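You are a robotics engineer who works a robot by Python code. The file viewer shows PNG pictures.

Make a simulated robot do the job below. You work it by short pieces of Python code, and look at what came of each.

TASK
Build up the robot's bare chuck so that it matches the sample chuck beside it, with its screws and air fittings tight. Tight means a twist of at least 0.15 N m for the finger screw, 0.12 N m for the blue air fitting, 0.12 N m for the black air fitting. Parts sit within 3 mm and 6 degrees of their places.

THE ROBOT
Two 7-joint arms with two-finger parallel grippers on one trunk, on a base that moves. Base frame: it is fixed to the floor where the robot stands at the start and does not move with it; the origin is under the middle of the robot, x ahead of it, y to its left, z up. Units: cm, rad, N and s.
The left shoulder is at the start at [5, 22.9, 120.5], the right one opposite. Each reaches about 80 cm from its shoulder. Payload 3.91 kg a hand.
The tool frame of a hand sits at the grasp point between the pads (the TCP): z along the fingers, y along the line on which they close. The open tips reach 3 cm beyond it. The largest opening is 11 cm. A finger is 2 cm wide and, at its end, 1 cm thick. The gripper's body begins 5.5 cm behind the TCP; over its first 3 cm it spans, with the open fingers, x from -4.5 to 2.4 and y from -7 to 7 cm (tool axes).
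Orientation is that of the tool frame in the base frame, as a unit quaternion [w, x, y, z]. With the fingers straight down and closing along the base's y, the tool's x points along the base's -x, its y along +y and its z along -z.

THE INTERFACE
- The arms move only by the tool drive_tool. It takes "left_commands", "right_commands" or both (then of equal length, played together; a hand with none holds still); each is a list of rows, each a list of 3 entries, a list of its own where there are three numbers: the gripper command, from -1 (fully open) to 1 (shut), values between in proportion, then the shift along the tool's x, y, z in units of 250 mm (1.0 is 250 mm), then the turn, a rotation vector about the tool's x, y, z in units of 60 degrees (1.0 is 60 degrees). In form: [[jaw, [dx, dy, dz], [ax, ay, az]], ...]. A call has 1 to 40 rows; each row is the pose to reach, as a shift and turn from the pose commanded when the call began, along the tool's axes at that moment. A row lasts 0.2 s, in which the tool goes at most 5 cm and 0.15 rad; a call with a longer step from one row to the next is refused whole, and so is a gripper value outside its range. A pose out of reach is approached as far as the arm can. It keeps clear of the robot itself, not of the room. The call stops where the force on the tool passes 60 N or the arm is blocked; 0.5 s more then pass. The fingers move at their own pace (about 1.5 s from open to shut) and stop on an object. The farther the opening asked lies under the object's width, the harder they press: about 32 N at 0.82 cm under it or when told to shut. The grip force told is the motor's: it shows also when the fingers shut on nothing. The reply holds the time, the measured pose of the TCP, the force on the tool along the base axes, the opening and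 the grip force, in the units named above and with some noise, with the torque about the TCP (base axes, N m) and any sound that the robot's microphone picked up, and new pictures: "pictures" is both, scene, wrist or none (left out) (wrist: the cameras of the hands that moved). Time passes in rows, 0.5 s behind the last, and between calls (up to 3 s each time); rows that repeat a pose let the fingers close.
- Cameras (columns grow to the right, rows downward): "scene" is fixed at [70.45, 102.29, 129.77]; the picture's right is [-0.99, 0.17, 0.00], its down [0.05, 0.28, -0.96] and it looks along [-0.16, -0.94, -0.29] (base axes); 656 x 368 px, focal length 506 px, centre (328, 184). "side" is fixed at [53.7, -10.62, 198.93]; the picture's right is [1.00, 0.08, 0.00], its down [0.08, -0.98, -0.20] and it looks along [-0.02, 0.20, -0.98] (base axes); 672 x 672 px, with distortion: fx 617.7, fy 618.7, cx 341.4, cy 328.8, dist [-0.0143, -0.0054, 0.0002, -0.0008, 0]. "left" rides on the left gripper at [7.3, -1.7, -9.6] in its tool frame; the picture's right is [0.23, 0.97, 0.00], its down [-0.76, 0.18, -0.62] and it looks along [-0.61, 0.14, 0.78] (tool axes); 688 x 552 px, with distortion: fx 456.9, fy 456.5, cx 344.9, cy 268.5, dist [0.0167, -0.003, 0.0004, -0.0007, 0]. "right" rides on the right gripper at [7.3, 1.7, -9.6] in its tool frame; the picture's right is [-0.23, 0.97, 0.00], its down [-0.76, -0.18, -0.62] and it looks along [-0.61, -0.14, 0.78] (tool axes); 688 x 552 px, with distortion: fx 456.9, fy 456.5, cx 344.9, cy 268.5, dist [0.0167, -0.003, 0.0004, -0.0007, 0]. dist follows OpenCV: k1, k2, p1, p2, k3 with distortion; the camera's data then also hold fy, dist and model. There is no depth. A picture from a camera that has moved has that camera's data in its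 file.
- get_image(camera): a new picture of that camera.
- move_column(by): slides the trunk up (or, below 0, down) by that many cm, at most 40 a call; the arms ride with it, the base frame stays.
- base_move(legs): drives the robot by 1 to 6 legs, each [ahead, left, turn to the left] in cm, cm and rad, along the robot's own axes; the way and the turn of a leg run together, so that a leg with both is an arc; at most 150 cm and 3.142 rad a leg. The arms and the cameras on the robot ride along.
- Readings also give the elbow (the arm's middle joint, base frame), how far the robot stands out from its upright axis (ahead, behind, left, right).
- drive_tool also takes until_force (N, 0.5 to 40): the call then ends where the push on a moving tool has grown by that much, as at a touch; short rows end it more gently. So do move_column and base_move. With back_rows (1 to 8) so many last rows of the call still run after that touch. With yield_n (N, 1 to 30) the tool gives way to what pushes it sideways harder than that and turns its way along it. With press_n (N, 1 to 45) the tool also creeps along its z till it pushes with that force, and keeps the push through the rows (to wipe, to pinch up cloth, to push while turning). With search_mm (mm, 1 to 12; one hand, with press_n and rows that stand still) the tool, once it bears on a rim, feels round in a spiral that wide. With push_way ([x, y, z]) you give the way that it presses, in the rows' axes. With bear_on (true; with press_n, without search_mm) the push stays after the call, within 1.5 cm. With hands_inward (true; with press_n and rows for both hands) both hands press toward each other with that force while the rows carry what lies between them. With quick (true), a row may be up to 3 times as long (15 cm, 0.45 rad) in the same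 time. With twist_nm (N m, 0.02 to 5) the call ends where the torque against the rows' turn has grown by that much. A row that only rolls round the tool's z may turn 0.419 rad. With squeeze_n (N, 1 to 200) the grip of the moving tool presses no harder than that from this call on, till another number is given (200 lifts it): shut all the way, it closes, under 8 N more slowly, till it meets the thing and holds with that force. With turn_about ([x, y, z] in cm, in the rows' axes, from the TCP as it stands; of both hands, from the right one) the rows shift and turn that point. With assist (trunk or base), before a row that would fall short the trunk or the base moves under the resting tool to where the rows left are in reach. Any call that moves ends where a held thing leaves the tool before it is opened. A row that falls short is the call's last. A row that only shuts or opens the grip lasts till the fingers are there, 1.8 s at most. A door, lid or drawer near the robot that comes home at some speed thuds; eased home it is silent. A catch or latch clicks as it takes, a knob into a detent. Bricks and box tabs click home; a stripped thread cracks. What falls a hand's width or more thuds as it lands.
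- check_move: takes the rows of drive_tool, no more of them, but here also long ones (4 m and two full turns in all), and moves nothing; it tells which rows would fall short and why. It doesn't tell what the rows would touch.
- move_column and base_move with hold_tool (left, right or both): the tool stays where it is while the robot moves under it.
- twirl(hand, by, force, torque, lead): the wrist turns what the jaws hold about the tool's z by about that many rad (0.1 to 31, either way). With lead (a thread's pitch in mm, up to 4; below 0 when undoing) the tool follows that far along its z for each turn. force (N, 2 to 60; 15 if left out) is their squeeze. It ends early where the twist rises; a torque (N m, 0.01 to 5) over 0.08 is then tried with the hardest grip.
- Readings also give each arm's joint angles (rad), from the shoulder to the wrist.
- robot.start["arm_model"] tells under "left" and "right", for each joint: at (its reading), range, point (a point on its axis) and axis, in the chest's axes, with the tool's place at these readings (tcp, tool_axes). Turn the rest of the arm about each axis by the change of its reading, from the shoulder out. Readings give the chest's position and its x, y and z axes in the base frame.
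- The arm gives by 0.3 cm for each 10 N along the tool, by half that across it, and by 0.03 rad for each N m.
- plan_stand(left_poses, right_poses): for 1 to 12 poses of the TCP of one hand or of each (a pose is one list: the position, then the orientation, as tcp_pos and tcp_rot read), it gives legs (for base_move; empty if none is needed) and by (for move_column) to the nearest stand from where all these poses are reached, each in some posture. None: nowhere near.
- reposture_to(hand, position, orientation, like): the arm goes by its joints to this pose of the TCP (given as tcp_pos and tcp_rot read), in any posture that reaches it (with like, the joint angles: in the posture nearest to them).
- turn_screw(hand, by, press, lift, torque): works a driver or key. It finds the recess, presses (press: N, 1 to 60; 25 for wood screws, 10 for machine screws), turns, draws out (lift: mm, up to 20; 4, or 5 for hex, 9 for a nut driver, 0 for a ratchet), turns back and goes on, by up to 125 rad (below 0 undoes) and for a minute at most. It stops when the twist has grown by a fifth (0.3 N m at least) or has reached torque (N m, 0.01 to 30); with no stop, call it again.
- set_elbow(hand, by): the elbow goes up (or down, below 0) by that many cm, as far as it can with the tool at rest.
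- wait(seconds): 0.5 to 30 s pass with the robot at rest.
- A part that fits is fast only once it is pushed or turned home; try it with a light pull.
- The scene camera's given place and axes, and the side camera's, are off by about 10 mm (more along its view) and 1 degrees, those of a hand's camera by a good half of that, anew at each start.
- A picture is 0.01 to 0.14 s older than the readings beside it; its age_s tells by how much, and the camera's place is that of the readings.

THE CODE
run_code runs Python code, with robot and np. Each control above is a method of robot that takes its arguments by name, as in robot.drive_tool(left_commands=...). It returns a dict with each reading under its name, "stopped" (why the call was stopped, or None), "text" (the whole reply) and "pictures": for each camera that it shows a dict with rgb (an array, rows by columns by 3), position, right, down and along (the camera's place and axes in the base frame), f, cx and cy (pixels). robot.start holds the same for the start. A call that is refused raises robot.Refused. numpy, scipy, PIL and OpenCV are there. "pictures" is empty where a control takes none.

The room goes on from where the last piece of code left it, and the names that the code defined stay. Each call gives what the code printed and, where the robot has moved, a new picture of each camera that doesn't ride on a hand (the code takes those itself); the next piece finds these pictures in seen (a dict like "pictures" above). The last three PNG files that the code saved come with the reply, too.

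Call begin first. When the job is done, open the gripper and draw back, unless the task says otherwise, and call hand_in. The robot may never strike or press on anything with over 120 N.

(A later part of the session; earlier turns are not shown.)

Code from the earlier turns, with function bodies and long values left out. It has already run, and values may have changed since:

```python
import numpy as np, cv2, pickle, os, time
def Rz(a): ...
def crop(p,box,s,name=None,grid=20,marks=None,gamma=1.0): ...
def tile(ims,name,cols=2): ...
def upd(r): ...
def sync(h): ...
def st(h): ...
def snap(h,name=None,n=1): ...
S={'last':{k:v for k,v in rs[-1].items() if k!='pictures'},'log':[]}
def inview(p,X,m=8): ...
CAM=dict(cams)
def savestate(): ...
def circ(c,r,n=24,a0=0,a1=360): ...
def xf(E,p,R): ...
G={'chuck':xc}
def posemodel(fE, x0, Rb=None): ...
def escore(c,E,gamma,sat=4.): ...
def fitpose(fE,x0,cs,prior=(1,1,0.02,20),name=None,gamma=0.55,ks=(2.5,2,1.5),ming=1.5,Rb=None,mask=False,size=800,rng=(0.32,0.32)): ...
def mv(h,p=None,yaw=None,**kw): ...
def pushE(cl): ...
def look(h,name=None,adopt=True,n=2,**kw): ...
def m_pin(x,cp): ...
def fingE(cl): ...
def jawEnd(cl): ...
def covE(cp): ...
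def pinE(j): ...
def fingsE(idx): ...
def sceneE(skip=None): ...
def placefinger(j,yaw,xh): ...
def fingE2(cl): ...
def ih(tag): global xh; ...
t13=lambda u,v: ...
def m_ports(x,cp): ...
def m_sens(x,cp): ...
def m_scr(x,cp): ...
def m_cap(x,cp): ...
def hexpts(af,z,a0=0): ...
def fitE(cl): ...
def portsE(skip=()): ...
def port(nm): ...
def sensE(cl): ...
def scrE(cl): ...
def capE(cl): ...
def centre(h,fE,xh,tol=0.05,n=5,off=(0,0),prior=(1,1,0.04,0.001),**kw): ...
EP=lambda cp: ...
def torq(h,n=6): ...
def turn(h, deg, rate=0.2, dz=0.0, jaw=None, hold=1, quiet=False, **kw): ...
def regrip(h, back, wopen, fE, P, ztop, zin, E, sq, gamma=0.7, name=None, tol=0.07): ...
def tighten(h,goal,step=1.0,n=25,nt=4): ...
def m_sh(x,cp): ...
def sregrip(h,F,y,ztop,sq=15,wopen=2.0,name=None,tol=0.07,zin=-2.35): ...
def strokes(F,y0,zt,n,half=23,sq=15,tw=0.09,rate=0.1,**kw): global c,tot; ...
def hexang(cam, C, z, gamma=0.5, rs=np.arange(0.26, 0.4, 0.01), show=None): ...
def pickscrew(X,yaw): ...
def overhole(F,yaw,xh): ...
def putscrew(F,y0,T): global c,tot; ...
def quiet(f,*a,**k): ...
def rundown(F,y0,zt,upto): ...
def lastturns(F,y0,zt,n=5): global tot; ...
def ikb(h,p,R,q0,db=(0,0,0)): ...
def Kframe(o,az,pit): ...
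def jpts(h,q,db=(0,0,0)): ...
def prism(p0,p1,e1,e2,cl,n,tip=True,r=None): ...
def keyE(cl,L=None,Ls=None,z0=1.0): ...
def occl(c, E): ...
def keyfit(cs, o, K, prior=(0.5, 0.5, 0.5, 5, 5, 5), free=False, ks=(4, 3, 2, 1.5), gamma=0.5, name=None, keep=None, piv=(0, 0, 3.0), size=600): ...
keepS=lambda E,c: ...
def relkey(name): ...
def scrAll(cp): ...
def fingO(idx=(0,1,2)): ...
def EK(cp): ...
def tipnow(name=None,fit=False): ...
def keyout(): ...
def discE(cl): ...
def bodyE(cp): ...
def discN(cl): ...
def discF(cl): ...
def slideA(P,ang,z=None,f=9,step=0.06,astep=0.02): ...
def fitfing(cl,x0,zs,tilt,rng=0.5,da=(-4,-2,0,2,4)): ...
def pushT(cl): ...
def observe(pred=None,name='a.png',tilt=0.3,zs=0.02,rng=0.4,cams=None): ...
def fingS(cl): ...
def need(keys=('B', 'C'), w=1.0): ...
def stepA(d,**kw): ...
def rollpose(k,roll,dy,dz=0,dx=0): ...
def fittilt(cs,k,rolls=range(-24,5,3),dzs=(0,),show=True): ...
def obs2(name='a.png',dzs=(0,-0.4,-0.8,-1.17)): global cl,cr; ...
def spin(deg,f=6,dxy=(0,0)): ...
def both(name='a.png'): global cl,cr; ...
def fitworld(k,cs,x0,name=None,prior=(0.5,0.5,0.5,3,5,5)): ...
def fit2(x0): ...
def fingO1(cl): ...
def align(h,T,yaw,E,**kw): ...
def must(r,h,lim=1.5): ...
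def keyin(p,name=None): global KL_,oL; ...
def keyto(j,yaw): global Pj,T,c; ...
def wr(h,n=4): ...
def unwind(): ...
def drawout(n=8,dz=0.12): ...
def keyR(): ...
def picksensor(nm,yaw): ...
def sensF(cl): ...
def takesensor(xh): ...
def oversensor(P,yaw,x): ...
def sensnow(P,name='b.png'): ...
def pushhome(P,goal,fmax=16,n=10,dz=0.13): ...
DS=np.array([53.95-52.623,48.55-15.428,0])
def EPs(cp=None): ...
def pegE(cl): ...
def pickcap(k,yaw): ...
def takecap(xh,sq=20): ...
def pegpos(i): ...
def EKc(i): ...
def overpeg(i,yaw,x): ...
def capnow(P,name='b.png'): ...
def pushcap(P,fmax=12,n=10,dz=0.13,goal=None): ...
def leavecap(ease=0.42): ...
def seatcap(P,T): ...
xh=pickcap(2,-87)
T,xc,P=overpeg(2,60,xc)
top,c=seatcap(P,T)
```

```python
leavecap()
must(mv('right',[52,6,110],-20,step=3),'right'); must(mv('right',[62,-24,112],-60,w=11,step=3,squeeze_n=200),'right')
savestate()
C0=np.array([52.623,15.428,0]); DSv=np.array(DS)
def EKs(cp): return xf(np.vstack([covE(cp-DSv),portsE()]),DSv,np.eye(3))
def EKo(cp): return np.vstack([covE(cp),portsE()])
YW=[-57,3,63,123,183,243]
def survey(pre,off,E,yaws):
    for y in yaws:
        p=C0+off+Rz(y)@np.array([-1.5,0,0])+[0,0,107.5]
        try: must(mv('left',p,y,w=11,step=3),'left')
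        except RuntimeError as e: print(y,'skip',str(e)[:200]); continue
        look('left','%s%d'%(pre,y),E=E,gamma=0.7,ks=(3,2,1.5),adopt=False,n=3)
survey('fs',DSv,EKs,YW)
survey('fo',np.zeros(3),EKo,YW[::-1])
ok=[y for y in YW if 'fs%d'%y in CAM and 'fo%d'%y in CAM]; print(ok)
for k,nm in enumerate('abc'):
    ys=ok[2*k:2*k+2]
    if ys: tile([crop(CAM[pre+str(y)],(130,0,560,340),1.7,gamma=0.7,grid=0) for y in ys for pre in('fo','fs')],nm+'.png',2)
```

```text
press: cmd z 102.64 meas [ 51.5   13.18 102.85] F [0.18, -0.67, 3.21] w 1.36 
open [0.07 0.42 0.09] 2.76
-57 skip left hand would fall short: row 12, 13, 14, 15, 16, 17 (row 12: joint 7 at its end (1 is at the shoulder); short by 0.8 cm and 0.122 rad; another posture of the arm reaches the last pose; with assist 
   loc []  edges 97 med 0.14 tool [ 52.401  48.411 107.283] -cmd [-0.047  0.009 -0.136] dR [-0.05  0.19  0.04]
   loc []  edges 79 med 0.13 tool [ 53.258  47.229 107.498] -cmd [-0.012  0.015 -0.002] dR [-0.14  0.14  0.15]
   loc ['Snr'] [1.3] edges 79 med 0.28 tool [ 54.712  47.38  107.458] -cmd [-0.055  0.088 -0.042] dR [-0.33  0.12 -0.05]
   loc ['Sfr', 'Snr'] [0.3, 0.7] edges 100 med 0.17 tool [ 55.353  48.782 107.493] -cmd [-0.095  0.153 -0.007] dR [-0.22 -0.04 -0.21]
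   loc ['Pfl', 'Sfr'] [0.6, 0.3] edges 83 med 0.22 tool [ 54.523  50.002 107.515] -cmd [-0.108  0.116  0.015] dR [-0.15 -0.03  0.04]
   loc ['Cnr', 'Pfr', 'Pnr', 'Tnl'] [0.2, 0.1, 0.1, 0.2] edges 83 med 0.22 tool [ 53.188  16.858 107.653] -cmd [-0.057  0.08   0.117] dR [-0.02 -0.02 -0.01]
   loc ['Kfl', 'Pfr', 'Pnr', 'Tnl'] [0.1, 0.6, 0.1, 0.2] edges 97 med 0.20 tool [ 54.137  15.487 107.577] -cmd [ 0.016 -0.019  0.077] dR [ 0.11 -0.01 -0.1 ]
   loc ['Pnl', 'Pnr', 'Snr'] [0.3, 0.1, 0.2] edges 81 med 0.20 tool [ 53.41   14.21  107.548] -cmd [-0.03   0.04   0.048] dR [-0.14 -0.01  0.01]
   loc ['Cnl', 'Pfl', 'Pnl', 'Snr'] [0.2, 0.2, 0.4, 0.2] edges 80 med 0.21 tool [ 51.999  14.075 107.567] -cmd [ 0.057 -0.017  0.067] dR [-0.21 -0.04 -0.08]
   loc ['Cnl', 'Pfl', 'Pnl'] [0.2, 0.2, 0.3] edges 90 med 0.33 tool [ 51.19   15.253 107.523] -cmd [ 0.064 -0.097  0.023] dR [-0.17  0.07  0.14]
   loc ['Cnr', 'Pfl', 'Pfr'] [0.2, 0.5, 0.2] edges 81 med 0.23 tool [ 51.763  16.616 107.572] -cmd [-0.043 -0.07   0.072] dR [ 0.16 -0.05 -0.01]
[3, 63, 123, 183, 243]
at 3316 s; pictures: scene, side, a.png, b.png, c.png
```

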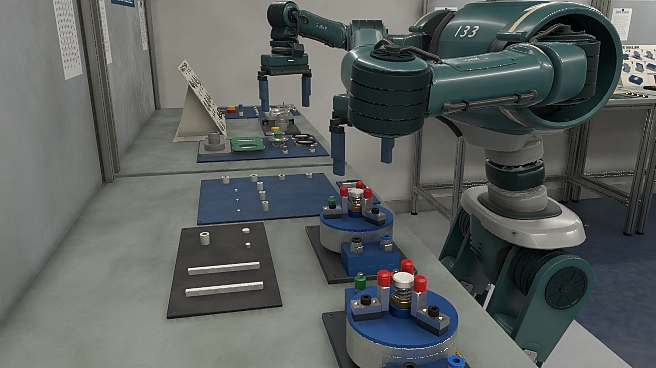

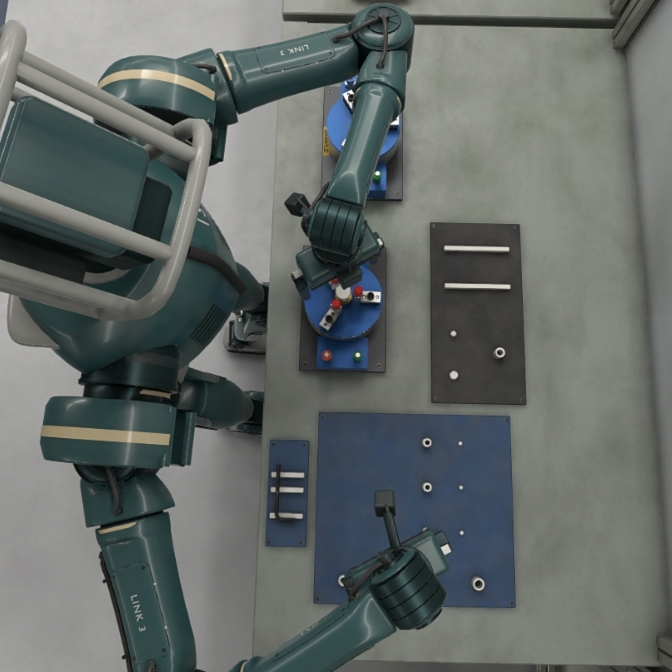

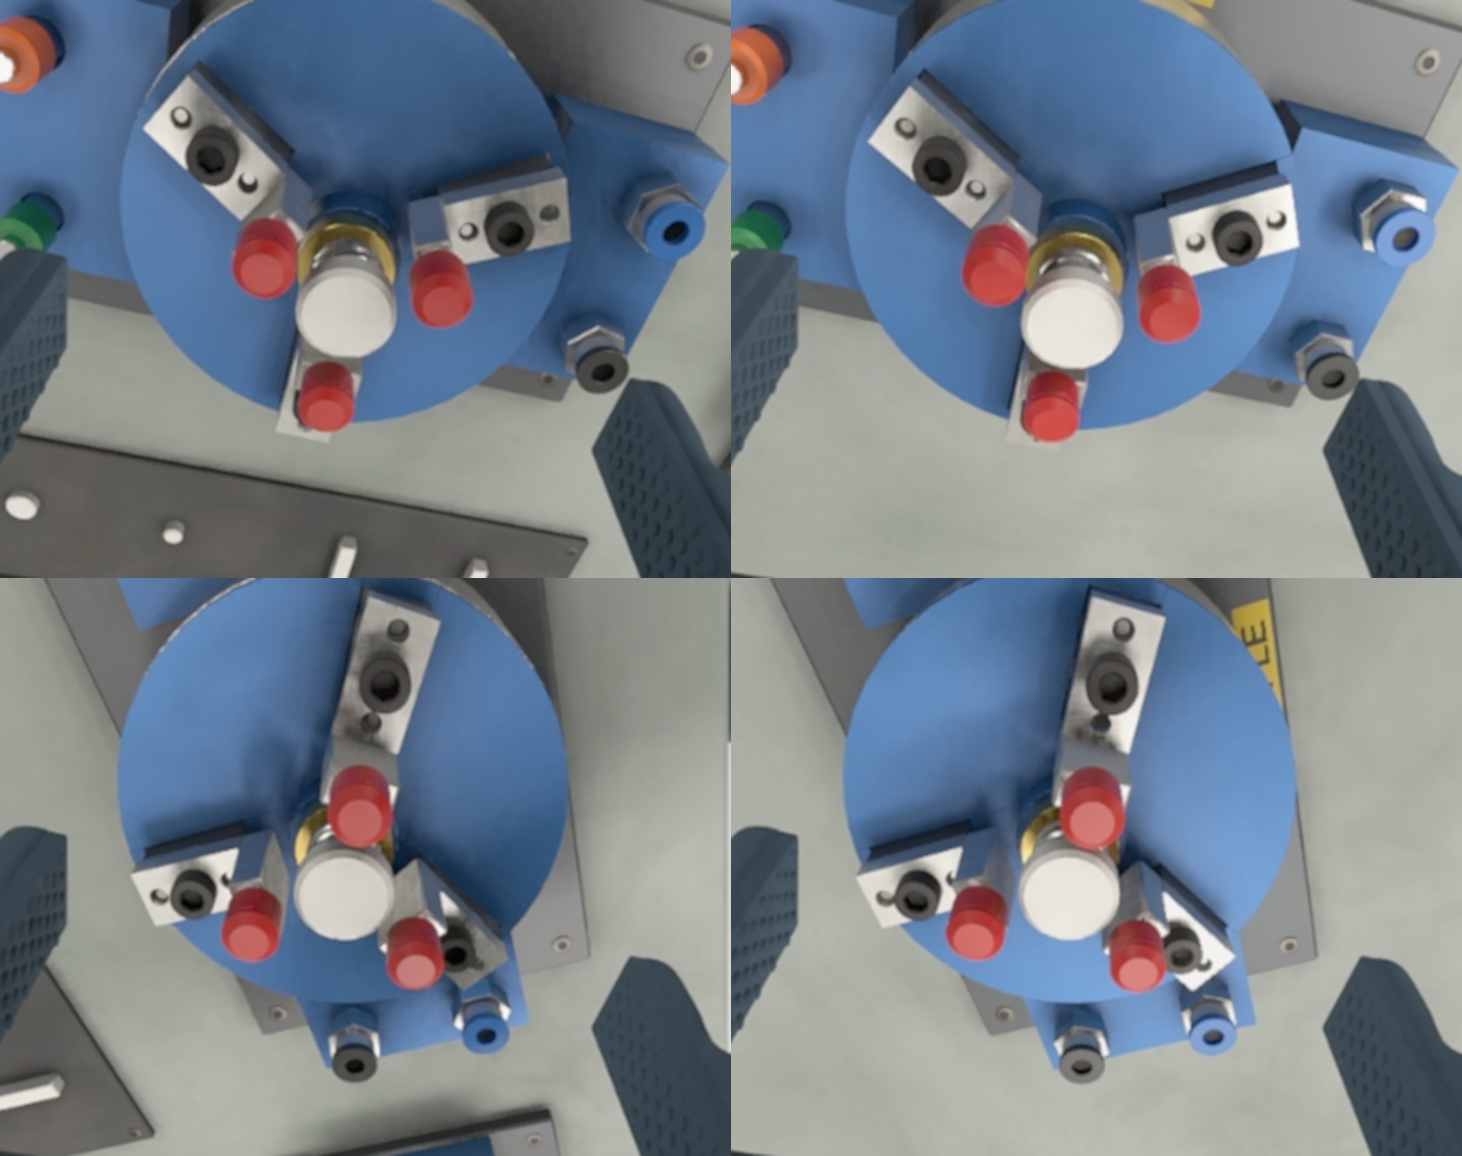

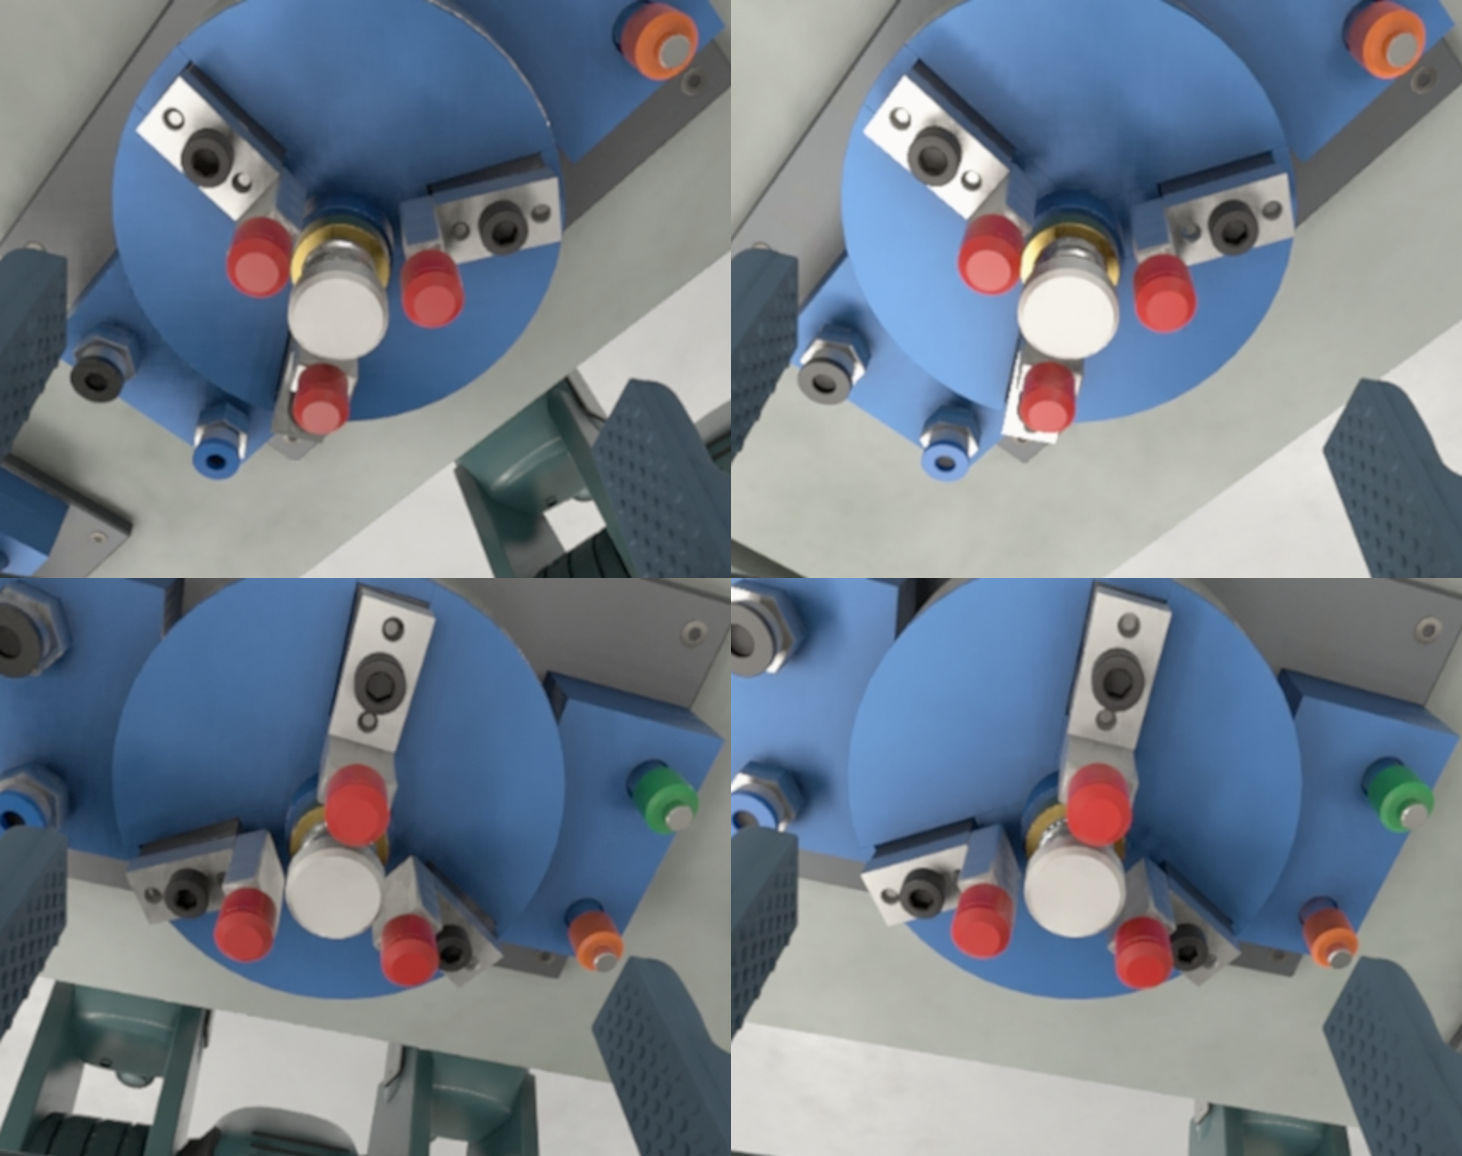

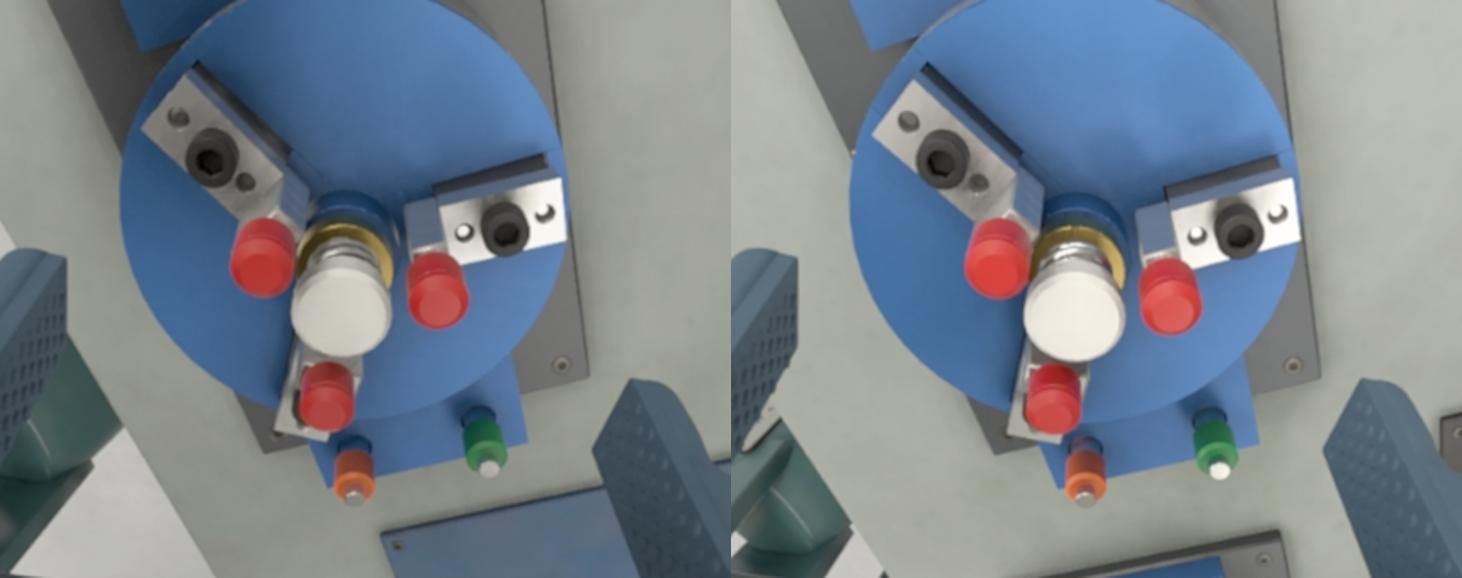

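```python
ys=ok
def measure(pre,off):
    cs=[CAM[pre+str(y)] for y in ys]; o={}
    kw=dict(gamma=0.7,ks=(3,2,1.5),rng=None,mask=True)
    def ft(fE,x0,prior,**k):
        x0=np.array(x0,float); x0[:3]+=off; x=quiet(fitpose,fE,x0,cs,prior=prior,**dict(kw,**k))[0]; x=x.copy(); x[:3]-=off; return x
    for i in range(3):
        F=G['fingA'][i].copy(); F[3]+=1.4
        fE=lambda cl: np.vstack([fingO1(cl),circ((-1.125,0,0),0.285,8,100,260)[:0]])
        o['finger%d'%i]=ft(fingO1,np.r_[F,0,0],(0.3,0.3,0.3,4,3,3))
        o['screw%d'%i]=ft(scrE,G['scr%d'%i],(0.3,0.3,0.3,0.001),gamma=0.6)
        p=pegpos(i); o['cap%d'%i]=ft(capE,[p[0],p[1],100.87,0,0,0],(0.3,0.3,0.3,0.001,4,4))
    o['pusher']=ft(pushE,[52.6,15.45,99.9,0,0,0],(0.3,0.3,0.3,0.001,4,4))
    o['cover']=ft(lambda cl: circ((0,0,0),6.8,90),[52.63,15.45,95.21,0,0,0],(0.3,0.3,0.3,0.001,2,2))
    for nm in('Hs1','Hs2'): p=port(nm); o[nm]=ft(sensE,[p[0],p[1],95.72,0],(0.3,0.3,0.3,0.001))
    for nm in('Hf1','Hf2'):
        p=port(nm); best=None
        for z0 in np.arange(94.2,95.6,0.1):
            E=posemodel(fitE,[p[0]+off[0],p[1]+off[1],z0,0]); s=sum(escore(c,E(np.array([p[0]+off[0],p[1]+off[1],z0,0]),c['position']),0.7) for c in cs if inview(c,[p[0]+off[0],p[1]+off[1],z0]))
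            if best is None or s>best[0]: best=(s,z0)
        o[nm]=ft(fitE,[p[0],p[1],best[1],0],(0.3,0.3,0.3,0.001))
    return o
mo=measure('fo',np.zeros(3)); ms=measure('fs',DSv)
for k in mo: print('%-8s'%k,'own',mo[k].round(2),' own-sample mm',(10*(mo[k]-ms[k])[:3]).round(1),'deg',(mo[k]-ms[k])[3:].round(1))
```

```text
finger0  own [57.27 15.68 97.02  0.8  -0.07 -0.97]  own-sample mm [-0.4  0.1 -0.2] deg [-2.2  0.4 -0.7]
screw0   own [57.23 15.68 97.77  0.  ]  own-sample mm [-0.6  0.1 -0.4] deg [0.]
cap0     own [ 55.11  15.65 100.92   0.     0.26   0.11]  own-sample mm [-0.3  0.8 -0.5] deg [ 0.   0.  -0.1]
finger1  own [ 50.06  19.4   97.01 119.78  -0.16  -1.63]  own-sample mm [-0.3  0.2 -0.3] deg [-3.1  0.1 -1.1]
screw1   own [50.08 19.36 97.77  0.  ]  own-sample mm [-0.3 -0.1 -0.3] deg [-0.]
cap1     own [ 51.13  17.53 100.93   0.     0.33   0.08]  own-sample mm [-1.4 -0.3 -0.4] deg [-0.   0.2  0.1]
finger2  own [ 50.49  11.29  97.02 239.88   0.1    0.6 ]  own-sample mm [-0.1  0.  -0.2] deg [-2.8 -0.5  0.6]
screw2   own [50.48 11.28 97.74 -0.  ]  own-sample mm [-0.2 -0.2 -0.6] deg [-0.]
cap2     own [ 51.58  13.15 100.92   0.     0.45  -0.12]  own-sample mm [ 1.  -0.5 -0.4] deg [ 0.   0.1 -0.3]
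pusher   own [52.58 15.48 99.88 -0.    0.26  0.02]  own-sample mm [-0.5  0.4 -0.2] deg [-0.   0.1 -0. ]
cover    own [52.63 15.47 95.21 -0.    0.19 -0.13]  own-sample mm [-0.   0.2 -0.1] deg [-0.   0.1 -0.1]
Hs1      own [50.46  5.47 95.68  0.  ]  own-sample mm [-0.5 -0.6 -0.2] deg [0.]
Hs2      own [55.72  5.76 95.71 -0.  ]  own-sample mm [ 0.2 -0.3 -0.1] deg [-0.]
Hf1      own [49.54 25.1  94.94 -0.  ]  own-sample mm [ 0.  -0.3  0.1] deg [-0.]
Hf2      own [54.75 25.35 94.93  0.  ]  own-sample mm [ 0.  -0.2 -0. ] deg [-0.]
at 3316 s; pictures: none, as the robot has not moved
```

```python
must(mv('left',[*S['left']['p'][:2],114],step=2),'left')
must(mv('left',[60,36,117],20,w=11,step=3),'left')
must(mv('right',[62,-28,116],-30,w=11,step=3),'right')
r=upd(robot.move_column(by=8)); sync('left'); sync('right'); print(r['stopped'])
upd(robot.wait(seconds=3)); st('left'); st('right')
a=snap('side',n=2); b=snap('scene',n=2)
crop(a,(240,50,560,630),2,'a.png',grid=0); crop(b,(150,140,500,368),3.5,'b.png',grid=0); savestate()
```

```text
None
left cmd [ 60.15  35.98 122.35] meas [ 60.13  35.98 122.4 ] dR [0. 0. 0.] F [0.12, -0.06, -0.06] T [0.0, 0.01, 0.0] w 10.93 g 0.1 q [1.83, 1.05, -1.43, 2.04, -1.28, 1.84, -1.76] cz 128.3
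right cmd [ 62.17 -27.96 121.46] meas [ 62.15 -27.95 121.51] dR [-0.03 -0.11 -0.  ] F [0.04, -0.06, 0.02] T [-0.02, 0.0, 0.04] w 11.0 g 0.0 q [1.64, 1.31, -1.25, 1.84, -1.44, 1.94, -2.05] cz 128.3
at 3329 s; pictures: scene, side, a.png, b.png
```

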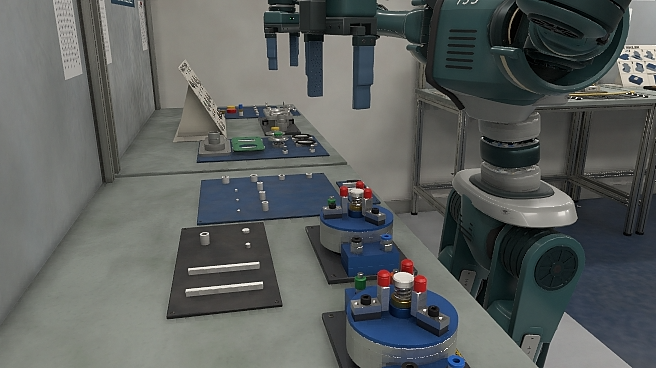

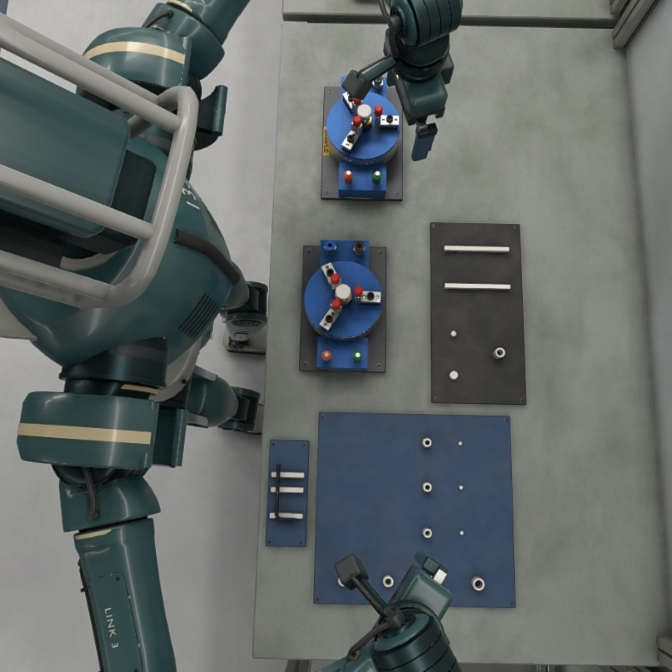

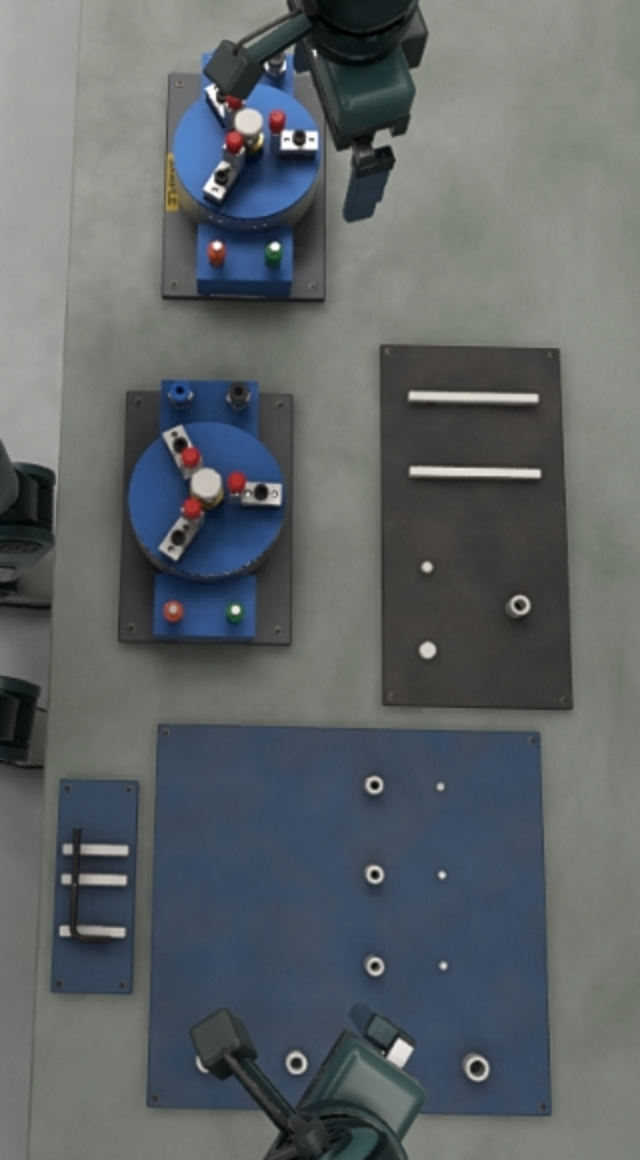

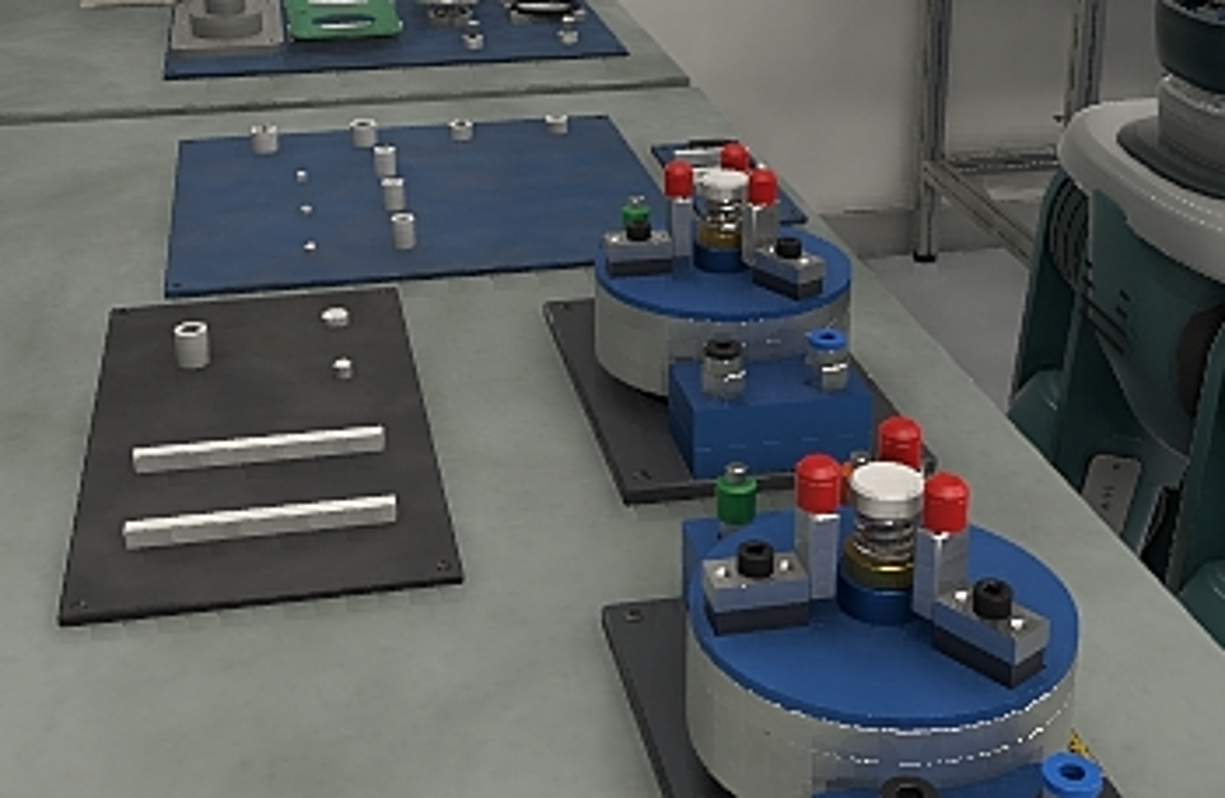

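Request:
hand_in()

```text
Handed in.
```

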